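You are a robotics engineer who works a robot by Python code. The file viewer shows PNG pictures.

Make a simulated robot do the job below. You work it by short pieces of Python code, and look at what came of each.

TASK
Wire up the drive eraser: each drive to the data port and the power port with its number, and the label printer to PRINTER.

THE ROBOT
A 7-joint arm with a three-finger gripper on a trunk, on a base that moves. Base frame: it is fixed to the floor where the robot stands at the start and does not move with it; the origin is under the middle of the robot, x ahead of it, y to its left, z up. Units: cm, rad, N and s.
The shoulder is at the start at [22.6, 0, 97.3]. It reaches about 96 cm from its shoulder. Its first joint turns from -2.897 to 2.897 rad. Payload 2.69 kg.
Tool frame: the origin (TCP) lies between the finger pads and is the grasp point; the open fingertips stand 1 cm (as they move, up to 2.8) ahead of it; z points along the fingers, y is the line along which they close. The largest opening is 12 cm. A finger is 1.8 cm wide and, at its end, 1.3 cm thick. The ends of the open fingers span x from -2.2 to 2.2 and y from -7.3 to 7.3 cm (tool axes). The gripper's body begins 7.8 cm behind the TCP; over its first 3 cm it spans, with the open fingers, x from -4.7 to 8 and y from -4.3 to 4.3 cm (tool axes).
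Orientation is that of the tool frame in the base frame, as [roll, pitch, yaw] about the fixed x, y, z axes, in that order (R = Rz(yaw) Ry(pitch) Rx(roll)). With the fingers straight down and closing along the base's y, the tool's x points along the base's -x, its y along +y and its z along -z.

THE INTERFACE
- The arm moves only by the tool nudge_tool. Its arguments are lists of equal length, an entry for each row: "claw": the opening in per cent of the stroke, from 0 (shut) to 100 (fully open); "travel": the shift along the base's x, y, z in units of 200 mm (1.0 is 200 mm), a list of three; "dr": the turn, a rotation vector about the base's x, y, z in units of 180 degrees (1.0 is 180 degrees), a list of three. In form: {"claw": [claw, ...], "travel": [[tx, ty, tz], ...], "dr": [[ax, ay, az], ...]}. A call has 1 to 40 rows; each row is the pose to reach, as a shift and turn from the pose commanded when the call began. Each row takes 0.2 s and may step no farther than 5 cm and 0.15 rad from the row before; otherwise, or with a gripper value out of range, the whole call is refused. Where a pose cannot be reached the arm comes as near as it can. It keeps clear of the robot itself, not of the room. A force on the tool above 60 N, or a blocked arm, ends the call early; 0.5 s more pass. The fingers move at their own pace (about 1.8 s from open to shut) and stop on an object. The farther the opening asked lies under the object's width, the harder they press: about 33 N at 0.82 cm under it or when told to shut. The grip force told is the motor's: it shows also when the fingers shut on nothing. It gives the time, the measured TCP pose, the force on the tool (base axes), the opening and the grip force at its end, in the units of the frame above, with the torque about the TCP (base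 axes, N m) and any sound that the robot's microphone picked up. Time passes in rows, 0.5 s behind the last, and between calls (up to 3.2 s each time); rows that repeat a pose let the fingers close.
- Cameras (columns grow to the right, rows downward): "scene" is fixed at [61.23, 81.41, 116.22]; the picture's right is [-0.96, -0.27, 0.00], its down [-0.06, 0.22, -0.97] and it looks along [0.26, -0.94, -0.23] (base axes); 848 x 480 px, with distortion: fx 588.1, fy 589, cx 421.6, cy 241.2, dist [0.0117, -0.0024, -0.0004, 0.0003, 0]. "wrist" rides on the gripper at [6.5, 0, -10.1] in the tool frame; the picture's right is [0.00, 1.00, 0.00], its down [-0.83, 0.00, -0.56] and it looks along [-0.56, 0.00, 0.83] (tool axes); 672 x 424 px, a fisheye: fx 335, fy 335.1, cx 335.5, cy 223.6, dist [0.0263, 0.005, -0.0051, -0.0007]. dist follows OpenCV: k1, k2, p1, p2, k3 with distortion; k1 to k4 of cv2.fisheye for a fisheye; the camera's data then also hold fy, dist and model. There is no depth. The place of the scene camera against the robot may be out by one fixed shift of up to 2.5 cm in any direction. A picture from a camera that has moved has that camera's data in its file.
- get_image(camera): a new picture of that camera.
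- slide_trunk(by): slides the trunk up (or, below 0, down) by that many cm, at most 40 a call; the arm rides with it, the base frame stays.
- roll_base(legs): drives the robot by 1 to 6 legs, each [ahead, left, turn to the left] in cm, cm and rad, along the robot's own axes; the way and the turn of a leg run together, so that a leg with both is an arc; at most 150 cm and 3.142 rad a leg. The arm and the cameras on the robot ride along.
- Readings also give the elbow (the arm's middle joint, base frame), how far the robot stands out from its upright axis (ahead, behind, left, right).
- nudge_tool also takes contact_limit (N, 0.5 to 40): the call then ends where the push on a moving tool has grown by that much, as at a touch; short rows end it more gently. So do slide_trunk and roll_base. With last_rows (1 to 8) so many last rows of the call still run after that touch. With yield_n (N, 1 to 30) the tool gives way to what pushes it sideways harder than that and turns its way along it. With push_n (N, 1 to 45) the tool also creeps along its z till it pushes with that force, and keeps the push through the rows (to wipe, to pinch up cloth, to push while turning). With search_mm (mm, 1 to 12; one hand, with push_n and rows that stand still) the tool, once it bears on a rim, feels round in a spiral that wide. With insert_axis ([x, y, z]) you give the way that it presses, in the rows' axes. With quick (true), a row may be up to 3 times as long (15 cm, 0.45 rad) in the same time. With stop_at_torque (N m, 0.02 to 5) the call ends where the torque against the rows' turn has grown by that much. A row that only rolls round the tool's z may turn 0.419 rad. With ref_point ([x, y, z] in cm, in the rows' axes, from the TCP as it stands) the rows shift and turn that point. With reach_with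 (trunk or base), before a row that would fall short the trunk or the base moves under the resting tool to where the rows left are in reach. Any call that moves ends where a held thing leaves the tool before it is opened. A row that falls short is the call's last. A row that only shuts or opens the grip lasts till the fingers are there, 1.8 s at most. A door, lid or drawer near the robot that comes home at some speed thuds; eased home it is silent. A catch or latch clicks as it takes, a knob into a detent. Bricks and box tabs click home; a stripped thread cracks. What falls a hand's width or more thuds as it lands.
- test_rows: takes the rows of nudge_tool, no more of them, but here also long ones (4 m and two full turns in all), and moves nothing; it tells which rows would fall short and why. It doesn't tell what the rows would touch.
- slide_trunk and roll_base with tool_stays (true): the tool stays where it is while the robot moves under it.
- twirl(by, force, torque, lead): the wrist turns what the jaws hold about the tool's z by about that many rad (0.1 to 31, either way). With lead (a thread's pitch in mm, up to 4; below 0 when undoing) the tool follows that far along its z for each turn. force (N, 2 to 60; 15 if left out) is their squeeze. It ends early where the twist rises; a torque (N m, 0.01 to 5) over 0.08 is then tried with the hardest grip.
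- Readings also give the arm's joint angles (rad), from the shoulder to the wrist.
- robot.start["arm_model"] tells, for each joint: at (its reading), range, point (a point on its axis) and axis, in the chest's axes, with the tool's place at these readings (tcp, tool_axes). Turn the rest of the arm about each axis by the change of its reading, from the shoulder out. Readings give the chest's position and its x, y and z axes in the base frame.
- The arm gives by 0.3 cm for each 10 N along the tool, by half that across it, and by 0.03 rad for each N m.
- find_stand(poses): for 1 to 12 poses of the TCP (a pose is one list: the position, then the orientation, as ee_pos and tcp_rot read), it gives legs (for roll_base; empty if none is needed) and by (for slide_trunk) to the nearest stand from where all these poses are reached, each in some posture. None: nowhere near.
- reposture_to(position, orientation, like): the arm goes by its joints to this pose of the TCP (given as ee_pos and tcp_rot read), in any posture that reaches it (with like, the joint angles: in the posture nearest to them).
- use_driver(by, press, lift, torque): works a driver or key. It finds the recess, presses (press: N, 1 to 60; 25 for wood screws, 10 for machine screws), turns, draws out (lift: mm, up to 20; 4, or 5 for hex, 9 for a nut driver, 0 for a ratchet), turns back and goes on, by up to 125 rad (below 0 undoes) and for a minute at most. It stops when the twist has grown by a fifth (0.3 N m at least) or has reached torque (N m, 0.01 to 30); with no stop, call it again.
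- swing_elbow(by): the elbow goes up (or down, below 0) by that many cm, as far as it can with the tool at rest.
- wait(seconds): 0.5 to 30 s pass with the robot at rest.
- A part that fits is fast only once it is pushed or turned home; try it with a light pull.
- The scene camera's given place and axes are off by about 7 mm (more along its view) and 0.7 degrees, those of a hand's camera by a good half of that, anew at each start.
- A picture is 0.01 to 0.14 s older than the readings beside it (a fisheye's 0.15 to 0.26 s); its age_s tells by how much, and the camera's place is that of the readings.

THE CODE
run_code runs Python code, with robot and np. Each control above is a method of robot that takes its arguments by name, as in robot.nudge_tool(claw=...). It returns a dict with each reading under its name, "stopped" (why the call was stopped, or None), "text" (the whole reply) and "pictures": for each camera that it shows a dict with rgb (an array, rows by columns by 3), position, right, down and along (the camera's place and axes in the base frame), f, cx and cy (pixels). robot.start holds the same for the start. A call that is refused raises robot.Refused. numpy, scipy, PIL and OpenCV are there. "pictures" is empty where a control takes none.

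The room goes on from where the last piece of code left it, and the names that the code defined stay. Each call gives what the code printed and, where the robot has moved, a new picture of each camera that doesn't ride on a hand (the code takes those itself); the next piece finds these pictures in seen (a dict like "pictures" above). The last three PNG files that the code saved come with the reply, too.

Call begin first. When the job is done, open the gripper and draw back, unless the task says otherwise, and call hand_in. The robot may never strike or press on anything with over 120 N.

Request:
begin()

```text
The code runs in /workdir/runs/start0.
t: 0.0
ee_pos: [48.98, 8.81, 113.06]
tcp_rot: [3.141, 0.002, 3.14]
force: [0.0, 0.2, 0.8]
moment: [0.0, 0.03, 0.02]
gripper_width: 12.01
finger_force: 0.1
joint angles: [0.932, 2.136, -0.745, 1.881, -0.689, 2.011, -1.728]
elbow: [41.87, -21.91, 118.56]
trunk travel left (down, up): [-55.0, 6.3]
robot x, y, heading: [0.35, -0.07, 0.003]
stands out: [53.7, 30.6, 30.6, 30.6]
chest position: [12.69, 0.0, 97.17]
chest axes: [[1.0, 0.0, 0.0], [0.0, 1.0, 0.0], [0.0, 0.0, 1.0]]
at 0 s; pictures: scene
```

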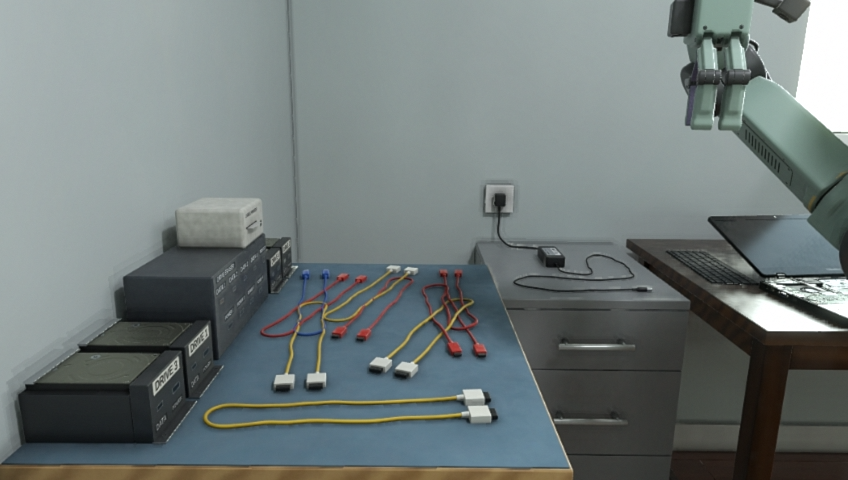

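```python
import pprint, PIL.Image as I, cv2
s=robot.start
for k,v in s.items():
    if k!='pictures': print(k, v)
for k,v in s['pictures'].items():
    print(k,{a:b for a,b in v.items() if a!='rgb'})
r=robot.get_image(camera='wrist')
print(r['text'])
p=r['pictures']['wrist']; print({a:b for a,b in p.items() if a!='rgb'})
I.fromarray(p['rgb']).save('w.png')
I.fromarray(s['pictures']['scene']['rgb'][170:480,0:580]).resize((1740,930),I.LANCZOS).save('s.png')
```

```text
stopped None
text t: 0.0
ee_pos: [48.98, 8.81, 113.06]
tcp_rot: [3.141, 0.002, 3.14]
force: [0.0, 0.2, 0.8]
moment: [0.0, 0.03, 0.02]
gripper_width: 12.01
finger_force: 0.1
joint angles: [0.932, 2.136, -0.745, 1.881, -0.689, 2.011, -1.728]
elbow: [41.87, -21.91, 118.56]
trunk travel left (down, up): [-55.0, 6.3]
robot x, y, heading: [0.35, -0.07, 0.003]
stands out: [53.7, 30.6, 30.6, 30.6]
chest position: [12.69, 0.0, 97.17]
chest axes: [[1.0, 0.0, 0.0], [0.0, 1.0, 0.0], [0.0, 0.0, 1.0]]
t 0.0
ee_pos [48.98, 8.81, 113.06]
tcp_rot [3.141, 0.002, 3.14]
force [0.0, 0.2, 0.8]
moment [0.0, 0.03, 0.02]
gripper_width 12.01
finger_force 0.1
joint angles [0.932, 2.136, -0.745, 1.881, -0.689, 2.011, -1.728]
elbow [41.87, -21.91, 118.56]
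trunk travel left (down, up) [-55.0, 6.3]
robot x, y, heading [0.35, -0.07, 0.003]
stands out [53.7, 30.6, 30.6, 30.6]
chest position [12.69, 0.0, 97.17]
chest axes [[1.0, 0.0, 0.0], [0.0, 1.0, 0.0], [0.0, 0.0, 1.0]]
arm_model {'at': [0.93148, 2.13576, -0.74578, 1.88077, -0.68853, 2.00992, -1.727], 'range': [[-2.86234, 2.86234], [-1.15192, 2.16421], [-2.56563, 2.56563], [0.03491, 2.56563], [-2.86234, 2.86234], [-2.00713, 2.00713], [-3.00197, 3.00197]], 'point': [[10.0, 0.0, 10.0], [10.0, 0.0, 0.0], [15.44, -7.32, 5.78], [29.24, -21.86, 21.46], [32.89, -13.07, 28.85], [36.35, 8.79, 39.32], [36.37, 8.8, 32.32]], 'axis': [[0.0, 0.0, -1.0], [-0.8025, -0.5967, 0.0], [0.504, -0.6778, 0.5354], [-0.8062, -0.1468, 0.5731], [0.1413, 0.8929, 0.4275], [-0.9876, 0.1571, -0.0017], [0.0021, 0.0022, -1.0]], 'slides': [False, False, False, False, False, False, False], 'tcp': [36.4, 8.84, 15.78], 'tool_axes': [[-1.0, 0.0015, -0.0021], [0.0015, 1.0, 0.0022], [0.0021, 0.0022, -1.0]]}
scene {'position': array([ 61.23,  81.41, 116.22]), 'right': array([-0.9641, -0.2656,  0.    ]), 'down': array([-0.0612,  0.222 , -0.9731]), 'along': array([ 0.2585, -0.9382, -0.2303]), 'f': 588.1, 'cx': 421.6, 'cy': 241.2, 'fy': 589.0, 'dist': array([ 0.0117, -0.0024, -0.0004,  0.0003,  0.    ]), 'model': 'radial', 'age_s': 0.108}
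wrist {'position': array([ 42.65,   8.68, 123.13]), 'right': array([-0.0023,  1.    ,  0.0015]), 'down': array([0.8297, 0.001 , 0.5582]), 'along': array([ 0.5582,  0.0026, -0.8297]), 'f': 335.0, 'cx': 335.5, 'cy': 223.6, 'fy': 335.1, 'dist': array([ 0.0263,  0.005 , -0.0051, -0.0007]), 'model': 'fisheye', 'age_s': 0.254}
taken
{'position': array([ 42.65,   8.68, 123.13]), 'right': array([-0.0023,  1.    ,  0.0015]), 'down': array([0.8297, 0.001 , 0.5582]), 'along': array([ 0.5582,  0.0026, -0.8297]), 'f': 335.0, 'cx': 335.5, 'cy': 223.6, 'fy': 335.1, 'dist': array([ 0.0263,  0.005 , -0.0051, -0.0007]), 'model': 'fisheye', 'age_s': 0.254}
at 0 s; pictures: w.png, s.png
```

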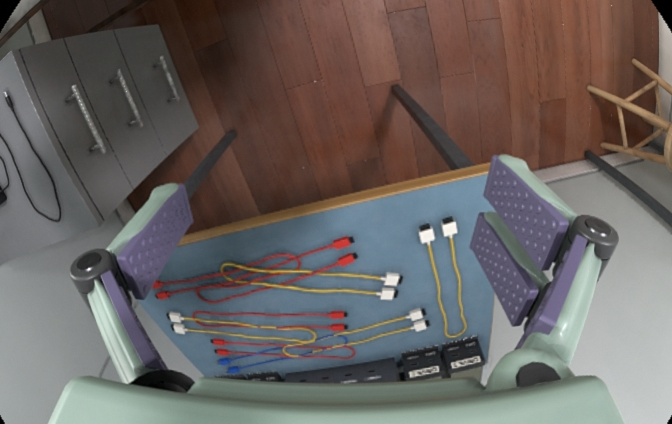

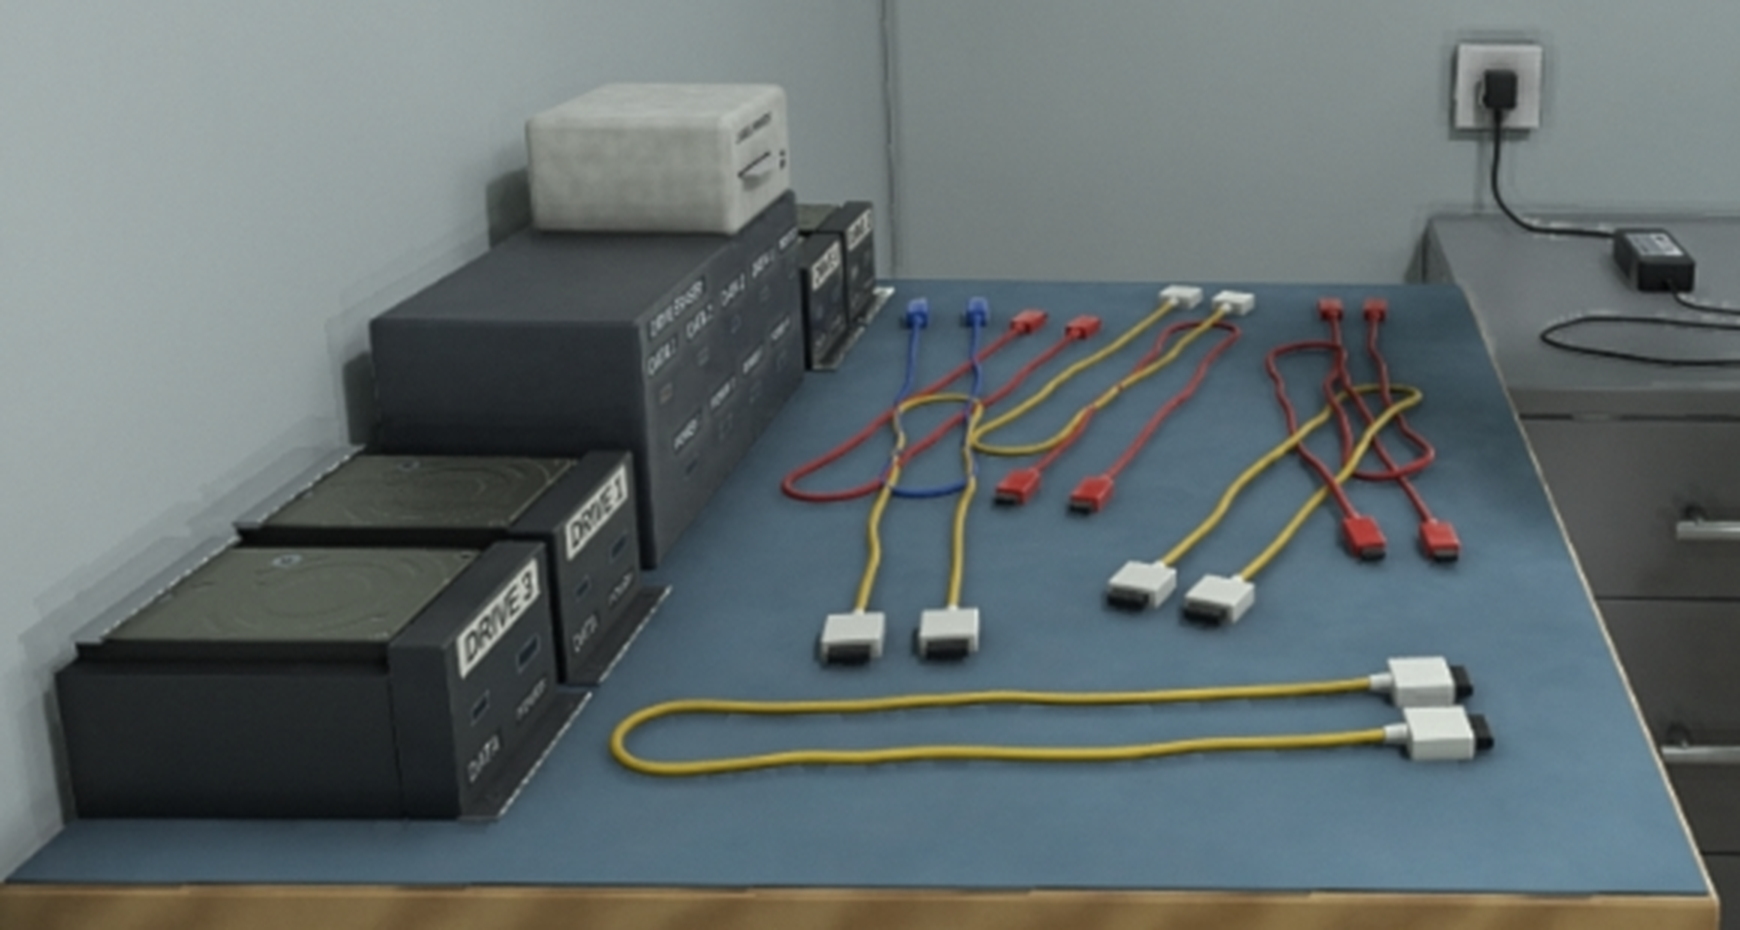

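```python
import time
from scipy.spatial.transform import Rotation as Rot
from scipy.optimize import least_squares
np.set_printoptions(precision=3,suppress=True,linewidth=160)
def camR(p): return np.stack([p['right'],p['down'],p['along']],1)
def Kof(p): return np.array([[p['f'],0,p['cx']],[0,p.get('fy',p['f']),p['cy']],[0,0,1.]])
def ray_c(p,uv):
    uv=np.asarray(uv,float).reshape(-1,1,2)
    if p['model']=='fisheye':
        x=(uv[:,0,0]-p['cx'])/p['f']; y=(uv[:,0,1]-p['cy'])/p['fy']
        td=np.hypot(x,y); t=td.copy(); k=p['dist']
        for _ in range(15):
            t=t-(t*(1+k[0]*t**2+k[1]*t**4+k[2]*t**6+k[3]*t**8)-td)/(1+3*k[0]*t**2+5*k[1]*t**4+7*k[2]*t**6+9*k[3]*t**8)
        s=np.sin(t)/np.maximum(td,1e-9)
        return np.stack([x*s,y*s,np.cos(t)],1)
    n=cv2.undistortPoints(uv,Kof(p),np.array(p['dist']))[:,0]
    d=np.c_[n,np.ones(len(n))]; return d/np.linalg.norm(d,axis=1)[:,None]
def ray(p,uv): return ray_c(p,uv)@camR(p).T
def proj_c(p,c):
    if p['model']=='fisheye':
        r=np.hypot(c[:,0],c[:,1]); t=np.arctan2(r,c[:,2]); k=p['dist']
        td=t*(1+k[0]*t**2+k[1]*t**4+k[2]*t**6+k[3]*t**8); s=td/np.maximum(r,1e-9)
        return np.stack([p['cx']+p['f']*c[:,0]*s,p['cy']+p['fy']*c[:,1]*s],1)
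    x=c[:,0]/c[:,2]; y=c[:,1]/c[:,2]; k=p['dist']; r2=x*x+y*y; g=1+k[0]*r2+k[1]*r2**2+k[4]*r2**3
    xd=x*g+2*k[2]*x*y+k[3]*(r2+2*x*x); yd=y*g+k[2]*(r2+2*y*y)+2*k[3]*x*y
    return np.stack([p['cx']+p['f']*xd,p['cy']+p['fy']*yd],1)
def proj(p,P):
    P=np.asarray(P,float).reshape(-1,3)
    return proj_c(p,(P-p['position'])@camR(p))
def onplane(p,uv,P0,n):
    d=ray(p,uv); t=((np.asarray(P0)-p['position'])@n)/(d@n); return p['position']+d*t[:,None]
def onz(p,uv,z): return onplane(p,uv,np.array([0,0,z]),np.array([0,0,1.]))
def tri(obs):
    A=np.zeros((3,3)); b=np.zeros(3)
    for p,uv in obs:
        d=ray(p,uv)[0]; M=np.eye(3)-np.outer(d,d); A+=M; b+=M@p['position']
    X=np.linalg.solve(A,b)
    return X,[np.round(proj(p,X)[0]-uv,1) for p,uv in obs]
sc=s['pictures']['scene']; w0=p
for a,b in [((478,397),(427,234)),((481,414),(450,227)),((284,381),(421,326)),((316,380),(418,315)),((454,349),(348,259)),((480,349),(343,243)),((394,269),(179,329))]:
    print(tri([(sc,a),(w0,b)]))
```

```text
(array([70.886, 22.218, 84.209]), [array([1.3, 1.2]), array([-0.2,  1.3])])
(array([69.864, 25.635, 84.081]), [array([2.3, 1.9]), array([-0.4,  2. ])])
(array([92.992, 25.076, 84.188]), [array([2.9, 4.2]), array([-0.2,  3.1])])
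(array([89.534, 23.86 , 84.239]), [array([2.8, 3.8]), array([-0.2,  2.9])])
(array([75.931, 10.659, 84.206]), [array([2.6, 2.7]), array([-0.4,  3.2])])
(array([72.662,  9.847, 84.323]), [array([2.3, 2.2]), array([-0.4,  2.7])])
(array([ 95.354, -23.186,  84.252]), [array([1.3, 2.1]), array([-0.3,  2.3])])
at 0 s; pictures: none, as the robot has not moved
```

```python
print(onz(w0,[(190,244),(330,206),(488,170)],83.5))
print(onz(sc,[(572,468),(486,264),(0,463),(298,263),(153,442),(186,399),(218,360),(268,294),(297,266),(25,442)],83.5))
```

```text
[[ 73.234 -14.228  83.5  ]
 [ 66.39    8.039  83.5  ]
 [ 60.386  29.798  83.5  ]]
[[ 60.636  31.557  83.5  ]
 [ 79.617 -35.65   83.5  ]
 [111.993  44.794  83.5  ]
 [117.597 -25.991  83.5  ]
 [100.691  38.163  83.5  ]
 [103.093  29.874  83.5  ]
 [105.704  19.889  83.5  ]
 [113.239  -6.08   83.5  ]
 [116.728 -23.839  83.5  ]
 [112.871  41.448  83.5  ]]
at 0 s; pictures: none, as the robot has not moved
```

```python
def show(r,keys=('t','ee_pos','tcp_rot','force','gripper_width','finger_force','stopped')):
    print({k:r.get(k) for k in keys})
r=robot.roll_base(legs=[[22,-15,0],[0,0,0.277]])
print(r['text'])
r2=robot.slide_trunk(by=5.0)
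print(r2['text'])
w1=robot.get_image(camera='wrist')['pictures']['wrist']
I.fromarray(w1['rgb']).resize((1344,848),I.LANCZOS).save('w.png')
```

```text
t: 5.8
ee_pos: [59.35, 1.85, 112.93]
tcp_rot: [3.141, 0.002, 3.138]
force: [0.3, 0.3, 0.2]
moment: [0.02, -0.02, -0.01]
gripper_width: 12.01
finger_force: 0.1
joint angles: [0.932, 2.136, -0.745, 1.881, -0.689, 2.011, -1.728]
elbow: [52.0, -29.02, 118.75]
trunk travel left (down, up): [-55.0, 6.3]
robot x, y, heading: [10.5, -6.53, -0.0]
stands out: [53.7, 30.6, 30.6, 30.6]
chest position: [22.96, -6.83, 97.21]
chest axes: [[1.0, -0.0015, 0.0], [0.0015, 1.0, 0.0], [0.0, 0.0, 1.0]]
stops so far: 1
stopped in leg 1: the robot was blocked (the scanner: something stands in the base's way); the commanded pose is now the measured one
t: 7.1
ee_pos: [59.48, 2.02, 118.11]
tcp_rot: [3.141, 0.002, 3.138]
force: [-0.7, -0.1, -0.2]
moment: [0.0, 0.01, 0.01]
gripper_width: 12.01
finger_force: 0.1
joint angles: [0.932, 2.136, -0.745, 1.88, -0.688, 2.011, -1.728]
elbow: [52.21, -28.63, 123.82]
trunk travel left (down, up): [-60.0, 1.3]
robot x, y, heading: [10.5, -6.54, -0.0]
stands out: [53.7, 30.6, 30.6, 30.6]
chest position: [22.87, -6.85, 102.26]
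chest axes: [[1.0, -0.0015, -0.0001], [0.0015, 1.0, 0.0], [0.0001, 0.0, 1.0]]
stops so far: 1
at 7 s; pictures: scene, w.png
```

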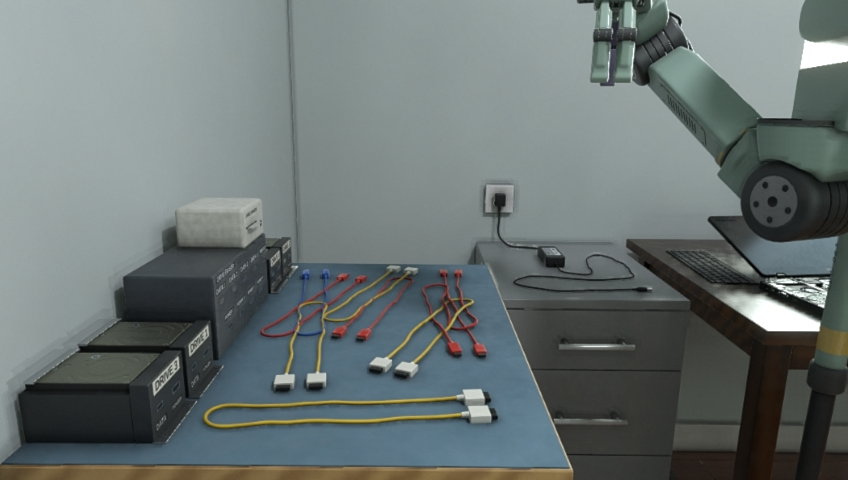

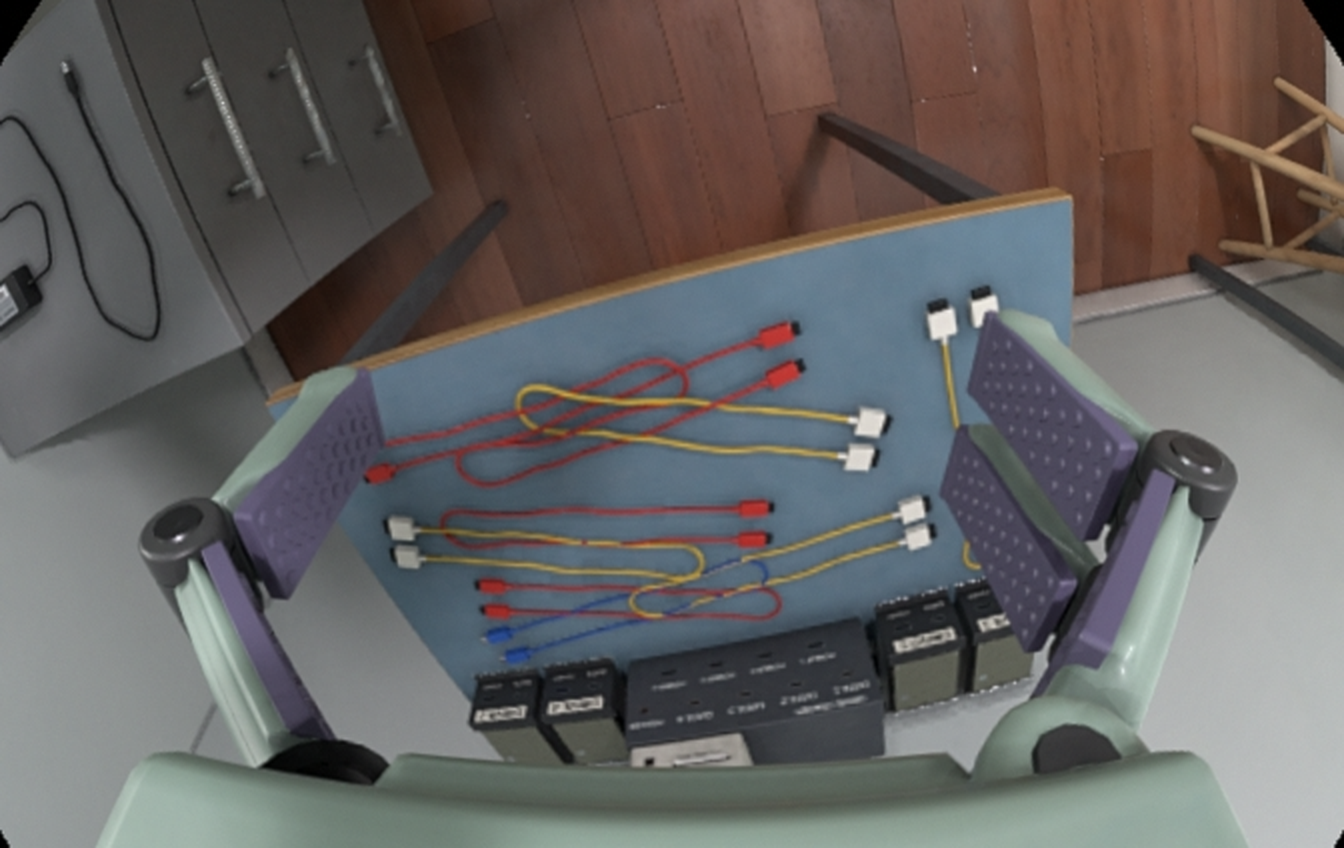

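```python
LAST={}
def upd(r):
    LAST.clear(); LAST.update(r); return r
upd(r2)
def Rm(rpy): return Rot.from_euler('xyz',rpy).as_matrix()
def cur(): return np.array(LAST['ee_pos'],float),Rm(LAST['tcp_rot'])
CLAW=[100.]
def rows_to(p0,R0,wps,claw,step=4.0,astep=0.12):
    # wps: list of (pos,R)
    T=[];D=[];pp,RR=p0,R0
    for (p1,R1) in wps:
        rv=Rot.from_matrix(R1@RR.T).as_rotvec()
        n=int(max(1,np.ceil(np.linalg.norm(p1-pp)/step),np.ceil(np.linalg.norm(rv)/astep)))
        for i in range(1,n+1):
            f=i/n
            Ri=Rot.from_rotvec(rv*f).as_matrix()@RR
            T.append(((pp+(p1-pp)*f-p0)/20).tolist()); D.append((Rot.from_matrix(Ri@R0.T).as_rotvec()/np.pi).tolist())
        pp,RR=p1,R1
    return dict(claw=[claw]*len(T),travel=T,dr=D)
def Rz(a): return Rot.from_rotvec([0,0,a]).as_matrix()
def Ry(a): return Rot.from_rotvec([0,a,0]).as_matrix()
def Rx(a): return Rot.from_rotvec([a,0,0]).as_matrix()
RD=np.diag([-1.,1,-1])
def Rtool(yaw,tilt): return Rz(yaw)@Ry(-tilt)@RD   # tilt>0: fingers point forward along yaw
def goto(p1,R1=None,step=4.0,astep=0.12,**kw):
    p0,R0=cur()
    if R1 is None: R1=R0
    rw=rows_to(p0,R0,[(np.array(p1,float),R1)],CLAW[0],step,astep)
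    r=upd(robot.nudge_tool(**rw,**kw))
    if r['stopped']: print('STOP',r['stopped'])
    return r
def test(p1,R1):
    p0,R0=cur()
    return robot.test_rows(**rows_to(p0,R0,[(np.array(p1,float),R1)],CLAW[0]))['text']
def snap(name=None,scale=2,rot=True):
    p=robot.get_image(camera='wrist')['pictures']['wrist']
    p['ee']=cur()
    if name:
        im=I.fromarray(p['rgb']).resize((672*scale,424*scale),I.LANCZOS)
        if rot: im=im.rotate(180)
        im.save(name)
    return p
print(Rtool(0,0.5))
print(test([55,-5,118],Rtool(-1.2,-0.3)))
```

```text
[[-0.878  0.     0.479]
 [ 0.     1.     0.   ]
 [-0.479  0.    -0.878]]
every row is in reach
at 7 s; pictures: scene
```

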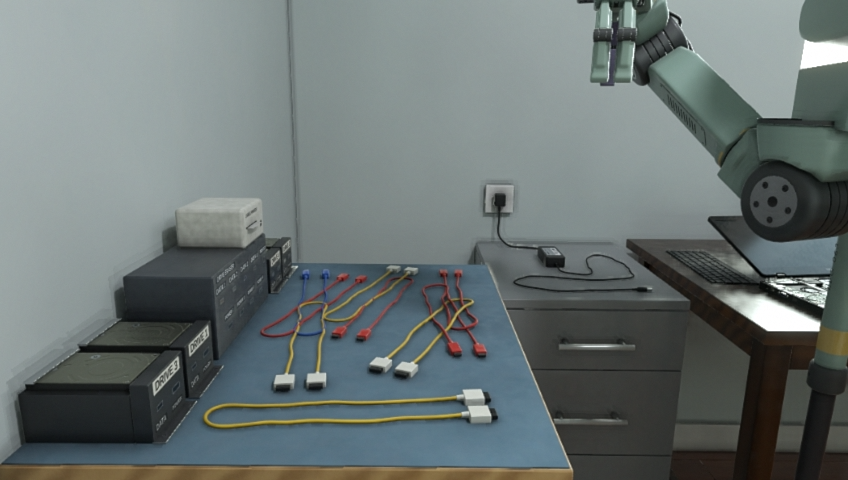

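```python
r=goto([58,-3,118],Rtool(0,-0.7)); print(r['text'])
w2=snap('w.png')
```

```text
t: 7.9
ee_pos: [58.99, 1.03, 117.93]
tcp_rot: [3.133, -0.123, 3.139]
force: [0.7, -0.4, -0.3]
moment: [0.01, -0.01, -0.01]
gripper_width: 12.01
finger_force: 0.0
joint angles: [0.969, 2.152, -0.806, 1.841, -0.59, 2.016, -1.778]
elbow: [51.6, -29.08, 124.18]
out of reach, approached as far as the arm can: row 2 (row 2: joint 2, 6 at its end (1 is at the shoulder); short by 0.8 cm and 0.105 rad)
joints allow a turn about the tool's z of: [4.712, -1.222]
trunk travel left (down, up): [-60.0, 1.3]
robot x, y, heading: [10.5, -6.53, -0.0]
stands out: [56.3, 30.6, 30.6, 30.6]
chest position: [22.93, -7.04, 102.37]
chest axes: [[1.0, -0.0015, 0.0001], [0.0015, 1.0, 0.0001], [-0.0001, -0.0001, 1.0]]
stops so far: 1
at 8 s; pictures: scene, w.png
```

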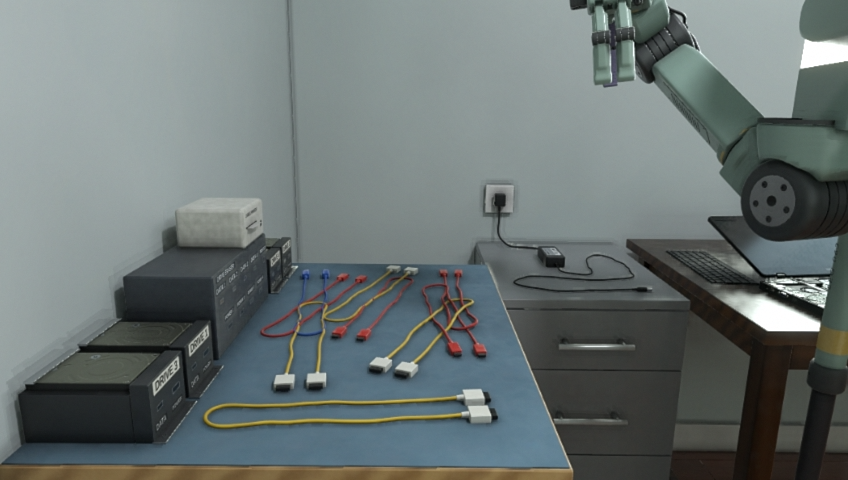

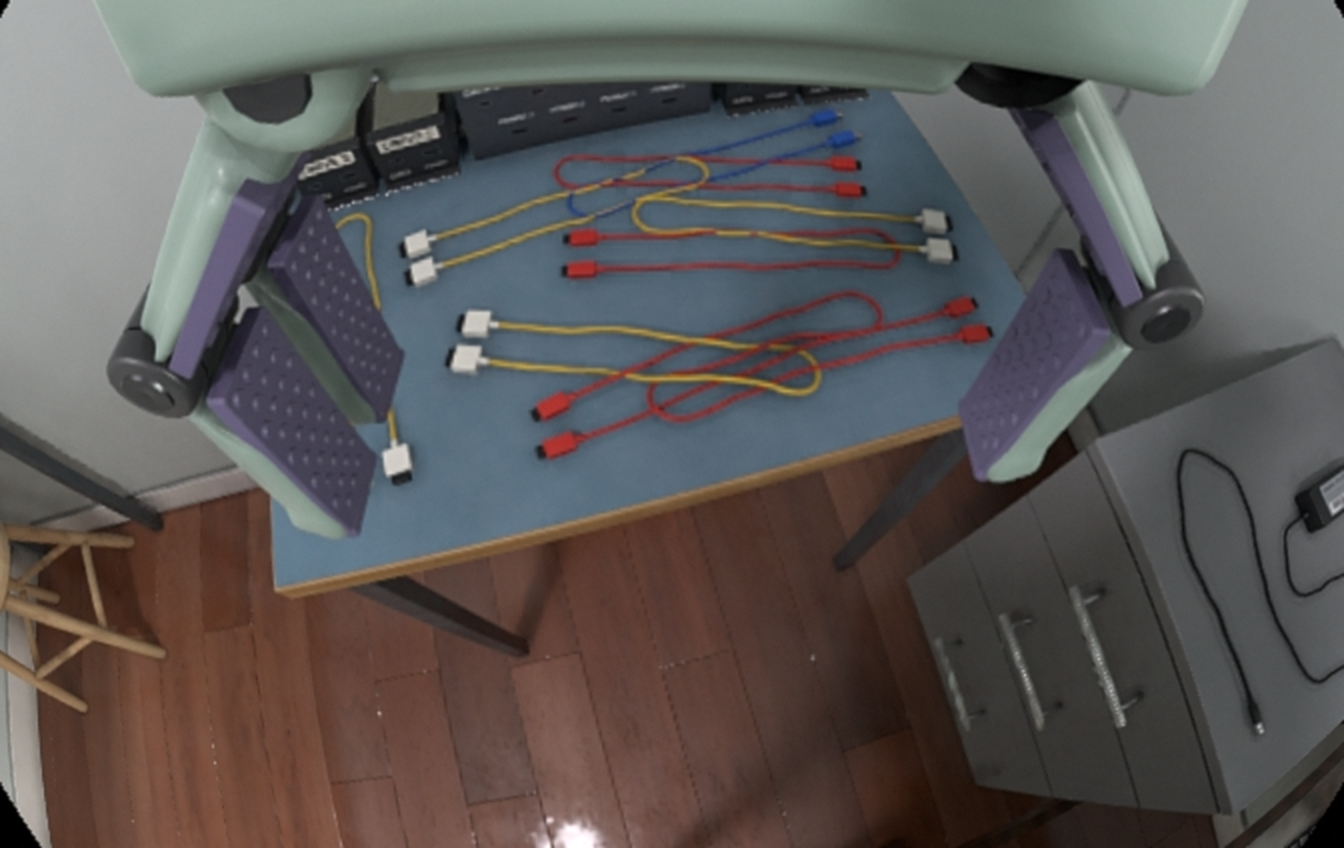

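```python
def un(u,v,sc=2): return (671.5-(u+0.5)/sc+0.0,423.5-(v+0.5)/sc+0.0)
print(onz(w2,[un(970,846),un(908,578),un(975,785),un(843,568),un(522,650)],0))
for z in (72,76,80,84): print(z,onz(sc,[(762,333),(627,240),(690,300),(497,300)],z))
print(robot.find_stand(poses=[[*(107*np.array([.961,.276])+v*np.array([-.276,.961])),z,*Rot.from_matrix(Rtool(0.28,0.5)).as_euler('xyz')] for v in (8,-53) for z in (86,100)]+[[*(u*np.array([.961,.276])+v*np.array([-.276,.961])),84,*Rot.from_matrix(Rtool(y,0.5)).as_euler('xyz')] for u,v,y in [(74,3,0.28+3.14),(73,-10,2.0),(74,-50,-1.3),(100,-50,-1.2)]])['text'])
```

```text
[[ 24.197 -54.727   0.   ]
 [ 78.97  -45.384   0.   ]
 [ 36.315 -56.23    0.   ]
 [ 81.667 -31.983   0.   ]
 [ 65.527  30.486   0.   ]]
72 [[  25.682  -41.088   72.   ]
 [  46.218 -118.275   72.   ]
 [  36.046  -58.699   72.   ]
 [  78.629  -46.902   72.   ]]
76 [[  28.898  -30.007   76.   ]
 [  47.576 -100.213   76.   ]
 [  38.324  -46.025   76.   ]
 [  77.055  -35.295   76.   ]]
80 [[ 32.113 -18.926  80.   ]
 [ 48.934 -82.15   80.   ]
 [ 40.602 -33.352  80.   ]
 [ 75.481 -23.689  80.   ]]
84 [[ 35.329  -7.845  84.   ]
 [ 50.292 -64.087  84.   ]
 [ 42.88  -20.678  84.   ]
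 [ 73.907 -12.082  84.   ]]
legs: [[22.5, 7.5, 0.0], [0.0, 0.0, -0.524]]
by: 0.0
at 8 s; pictures: scene
```

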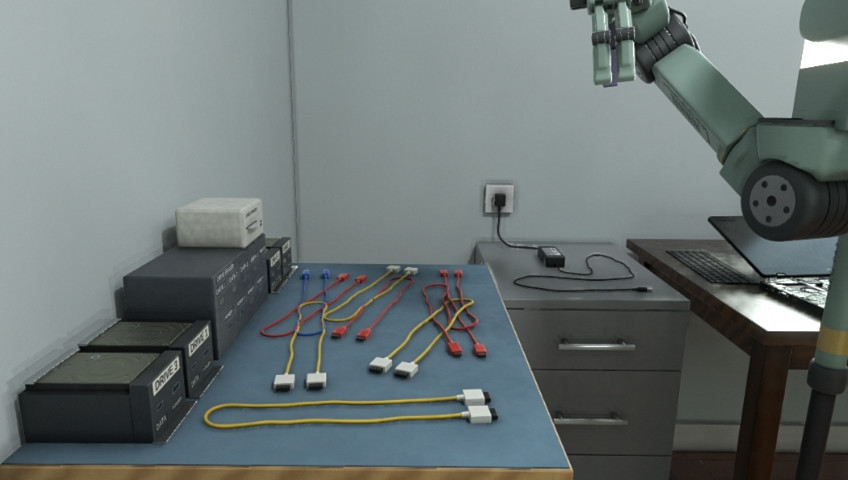

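```python
r=upd(robot.roll_base(legs=[[0,0,0.28],[12,0,0]])); print(r['text'])
AM=s['arm_model']
def fk(q,chest=None):
    # returns joint points, tcp, R in chest frame
    pts=[np.array(x,float) for x in AM['point']]; ax=[np.array(a,float)/np.linalg.norm(a) for a in AM['axis']]
    tcp=np.array(AM['tcp'],float); R=np.array(AM['tool_axes'],float).T
    for i in range(7):
        Q=Rot.from_rotvec(ax[i]*(q[i]-AM['at'][i])).as_matrix(); c=pts[i]
        for j in range(i+1,7):
            pts[j]=c+Q@(pts[j]-c); ax[j]=Q@ax[j]
        tcp=c+Q@(tcp-c); R=Q@R
    return np.array(pts),tcp,R
print(fk(np.zeros(7)))
w3=snap('w.png')
```

```text
t: 10.4
ee_pos: [66.71, 17.54, 117.91]
tcp_rot: [3.136, -0.122, -2.866]
force: [0.5, -0.4, -0.2]
moment: [0.0, 0.01, -0.01]
gripper_width: 12.01
finger_force: 0.0
joint angles: [0.969, 2.152, -0.806, 1.843, -0.592, 2.014, -1.778]
elbow: [67.66, -13.42, 124.02]
trunk travel left (down, up): [-60.0, 1.3]
robot x, y, heading: [22.13, -3.45, 0.276]
stands out: [56.3, 30.6, 30.6, 30.6]
chest position: [34.17, 0.05, 102.36]
chest axes: [[0.9614, 0.275, -0.0002], [-0.275, 0.9614, 0.0], [0.0002, 0.0, 1.0]]
stops so far: 1
(array([[ 10.   ,   0.   ,  10.   ],
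       [ 10.   ,   0.   ,   0.   ],
       [  9.999,  -0.002, -10.797],
       [ 13.527,   0.004, -36.002],
       [ 10.006,   0.002, -47.526],
       [ 10.004,   0.003, -72.009],
       [ 10.009,   0.009, -79.009]]), array([ 10.007,   0.014, -95.55 ]), array([[-1., -0.,  0.],
       [-0.,  1.,  0.],
       [-0.,  0., -1.]]))
at 10 s; pictures: scene, w.png
```

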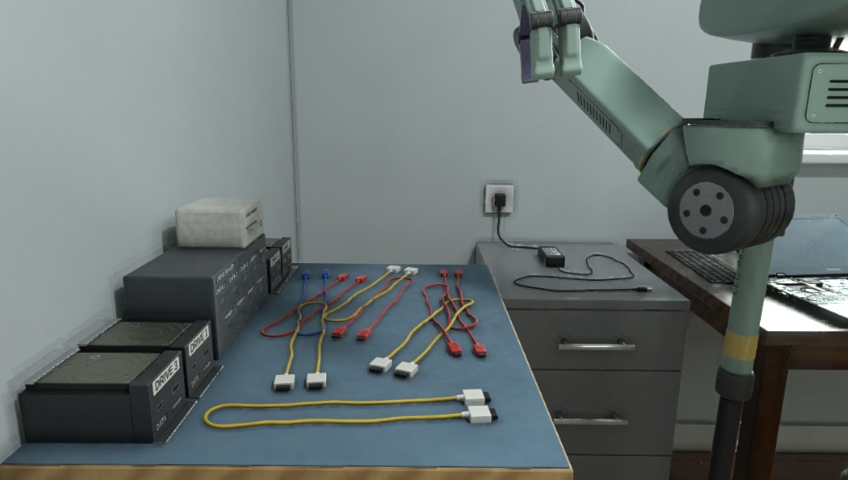

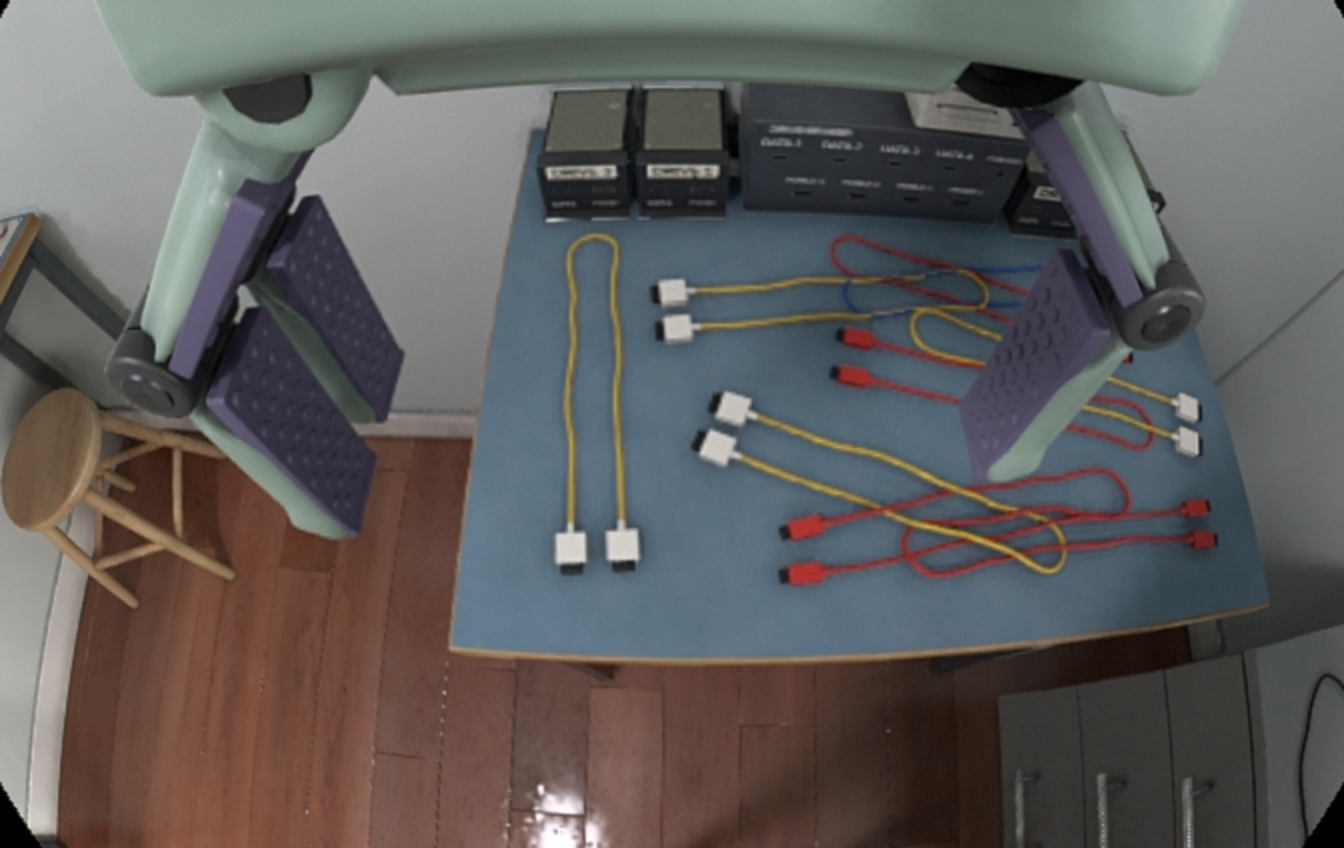

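```python
TH=0.28
RT=Rz(TH)
def W(u,v=None,z=None):
    x=np.array([u,v,z],float) if v is not None else np.asarray(u,float)
    return x@RT.T
def U(P): return np.asarray(P,float)@RT
def RW(yaw,tilt): return Rtool(TH+yaw,tilt)
def st():
    p,R=cur(); Rl=RT.T@R
    z=Rl[:,2]; y=Rl[:,1]
    yaw=np.arctan2(-y[0],y[1]); 
    Rr=Rz(-yaw)@Rl
    tilt=np.arctan2(Rr[0,2],-Rr[2,2]); roll=np.arcsin(Rr[2,1])
    print('uvz',U(p),'yaw %.3f tilt %.3f roll %.3f'%(yaw,tilt,roll),'F',U(LAST['force']),'w',LAST['gripper_width'],'ff',LAST['finger_force'],'q',np.round(LAST['joint angles'],2), 'stop',LAST['stopped'])
    for l in LAST['text'].split('\n'):
        if 'reach' in l or 'sound' in l or 'heard' in l: print('  !!',l)
st()
print(test(W(92,0,102),RW(0,0.5)))
r=goto(W(90,0,108),RW(0,0.5)); st()
r=goto(W(97,0,96),RW(0,0.5)); st()
SV=[]
SV.append(snap('w.png'))
```

```text
uvz [ 68.959  -1.579 117.91 ] yaw -0.005 tilt -0.122 roll 0.006 F [ 0.37  -0.523 -0.2  ] w 12.01 ff 0.0 q [ 0.97  2.15 -0.81  1.84 -0.59  2.01 -1.78] stop None
every row is in reach
uvz [ 90.029  -0.062 107.88 ] yaw 0.001 tilt 0.496 roll 0.001 F [ 0.688  0.947 -0.2  ] w 12.01 ff 0.1 q [ 0.87  1.98 -1.08  1.98 -1.46  1.65 -1.94] stop None
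uvz [96.964 -0.08  96.35 ] yaw -0.002 tilt 0.503 roll -0.001 F [ 0.7   -0.097  0.   ] w 12.01 ff 0.1 q [ 0.8   1.83 -1.36  1.95 -1.71  1.48 -1.95] stop None
at 13 s; pictures: scene, w.png
```

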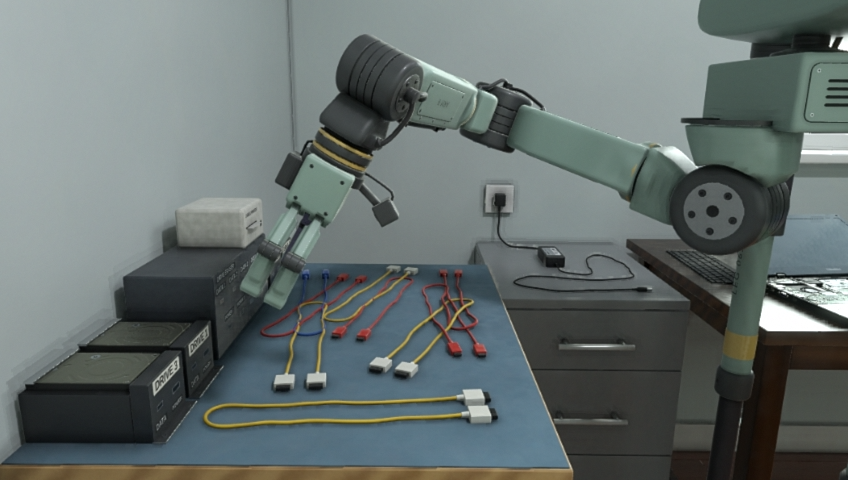

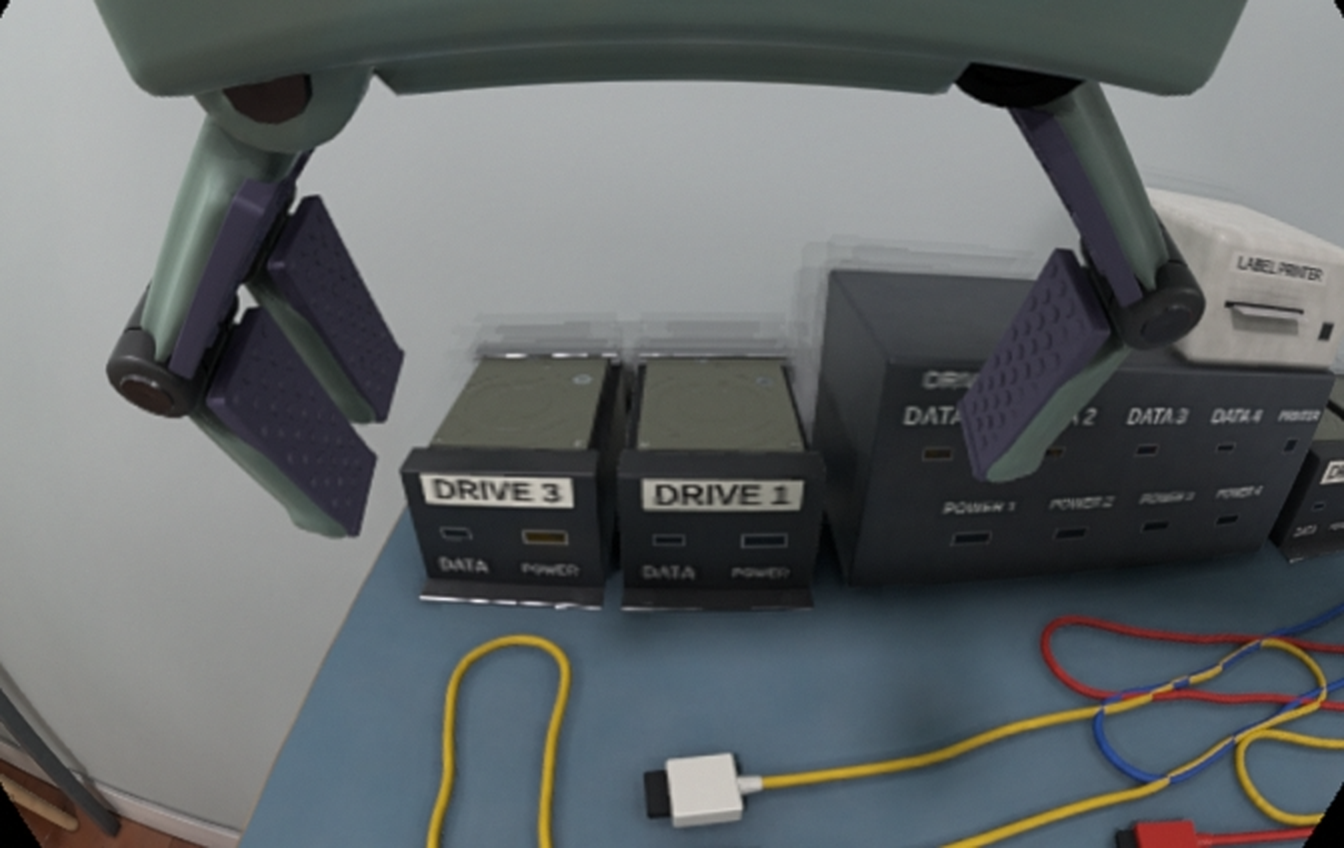

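```python
r=goto(W(97,-20,96),RW(0,0.5)); st(); SV.append(snap('a.png'))
r=goto(W(97,-32,99),RW(0,0.5)); st(); SV.append(snap('b.png'))
r=goto(W(97,-44,96),RW(0,0.5)); st(); SV.append(snap('c.png'))
```

```text
uvz [ 97.161 -20.094  95.78 ] yaw 0.003 tilt 0.503 roll 0.002 F [ 0.125  0.796 -0.7  ] w 12.01 ff 0.1 q [ 1.23  1.72 -1.3   1.95 -1.67  1.4  -2.39] stop None
uvz [ 96.736 -31.885  98.96 ] yaw 0.002 tilt 0.503 roll 0.001 F [-0.535  0.674  0.3  ] w 12.01 ff 0.0 q [ 1.37  1.71 -1.23  1.77 -1.57  1.41 -2.71] stop None
uvz [ 97.071 -43.927  96.01 ] yaw -0.014 tilt 0.492 roll -0.005 F [0.975 0.136 0.1  ] w 12.01 ff 0.0 q [ 1.44  1.7  -1.34  1.53 -1.52  1.32 -3.01] stop None
at 18 s; pictures: scene, a.png, b.png, c.png
```

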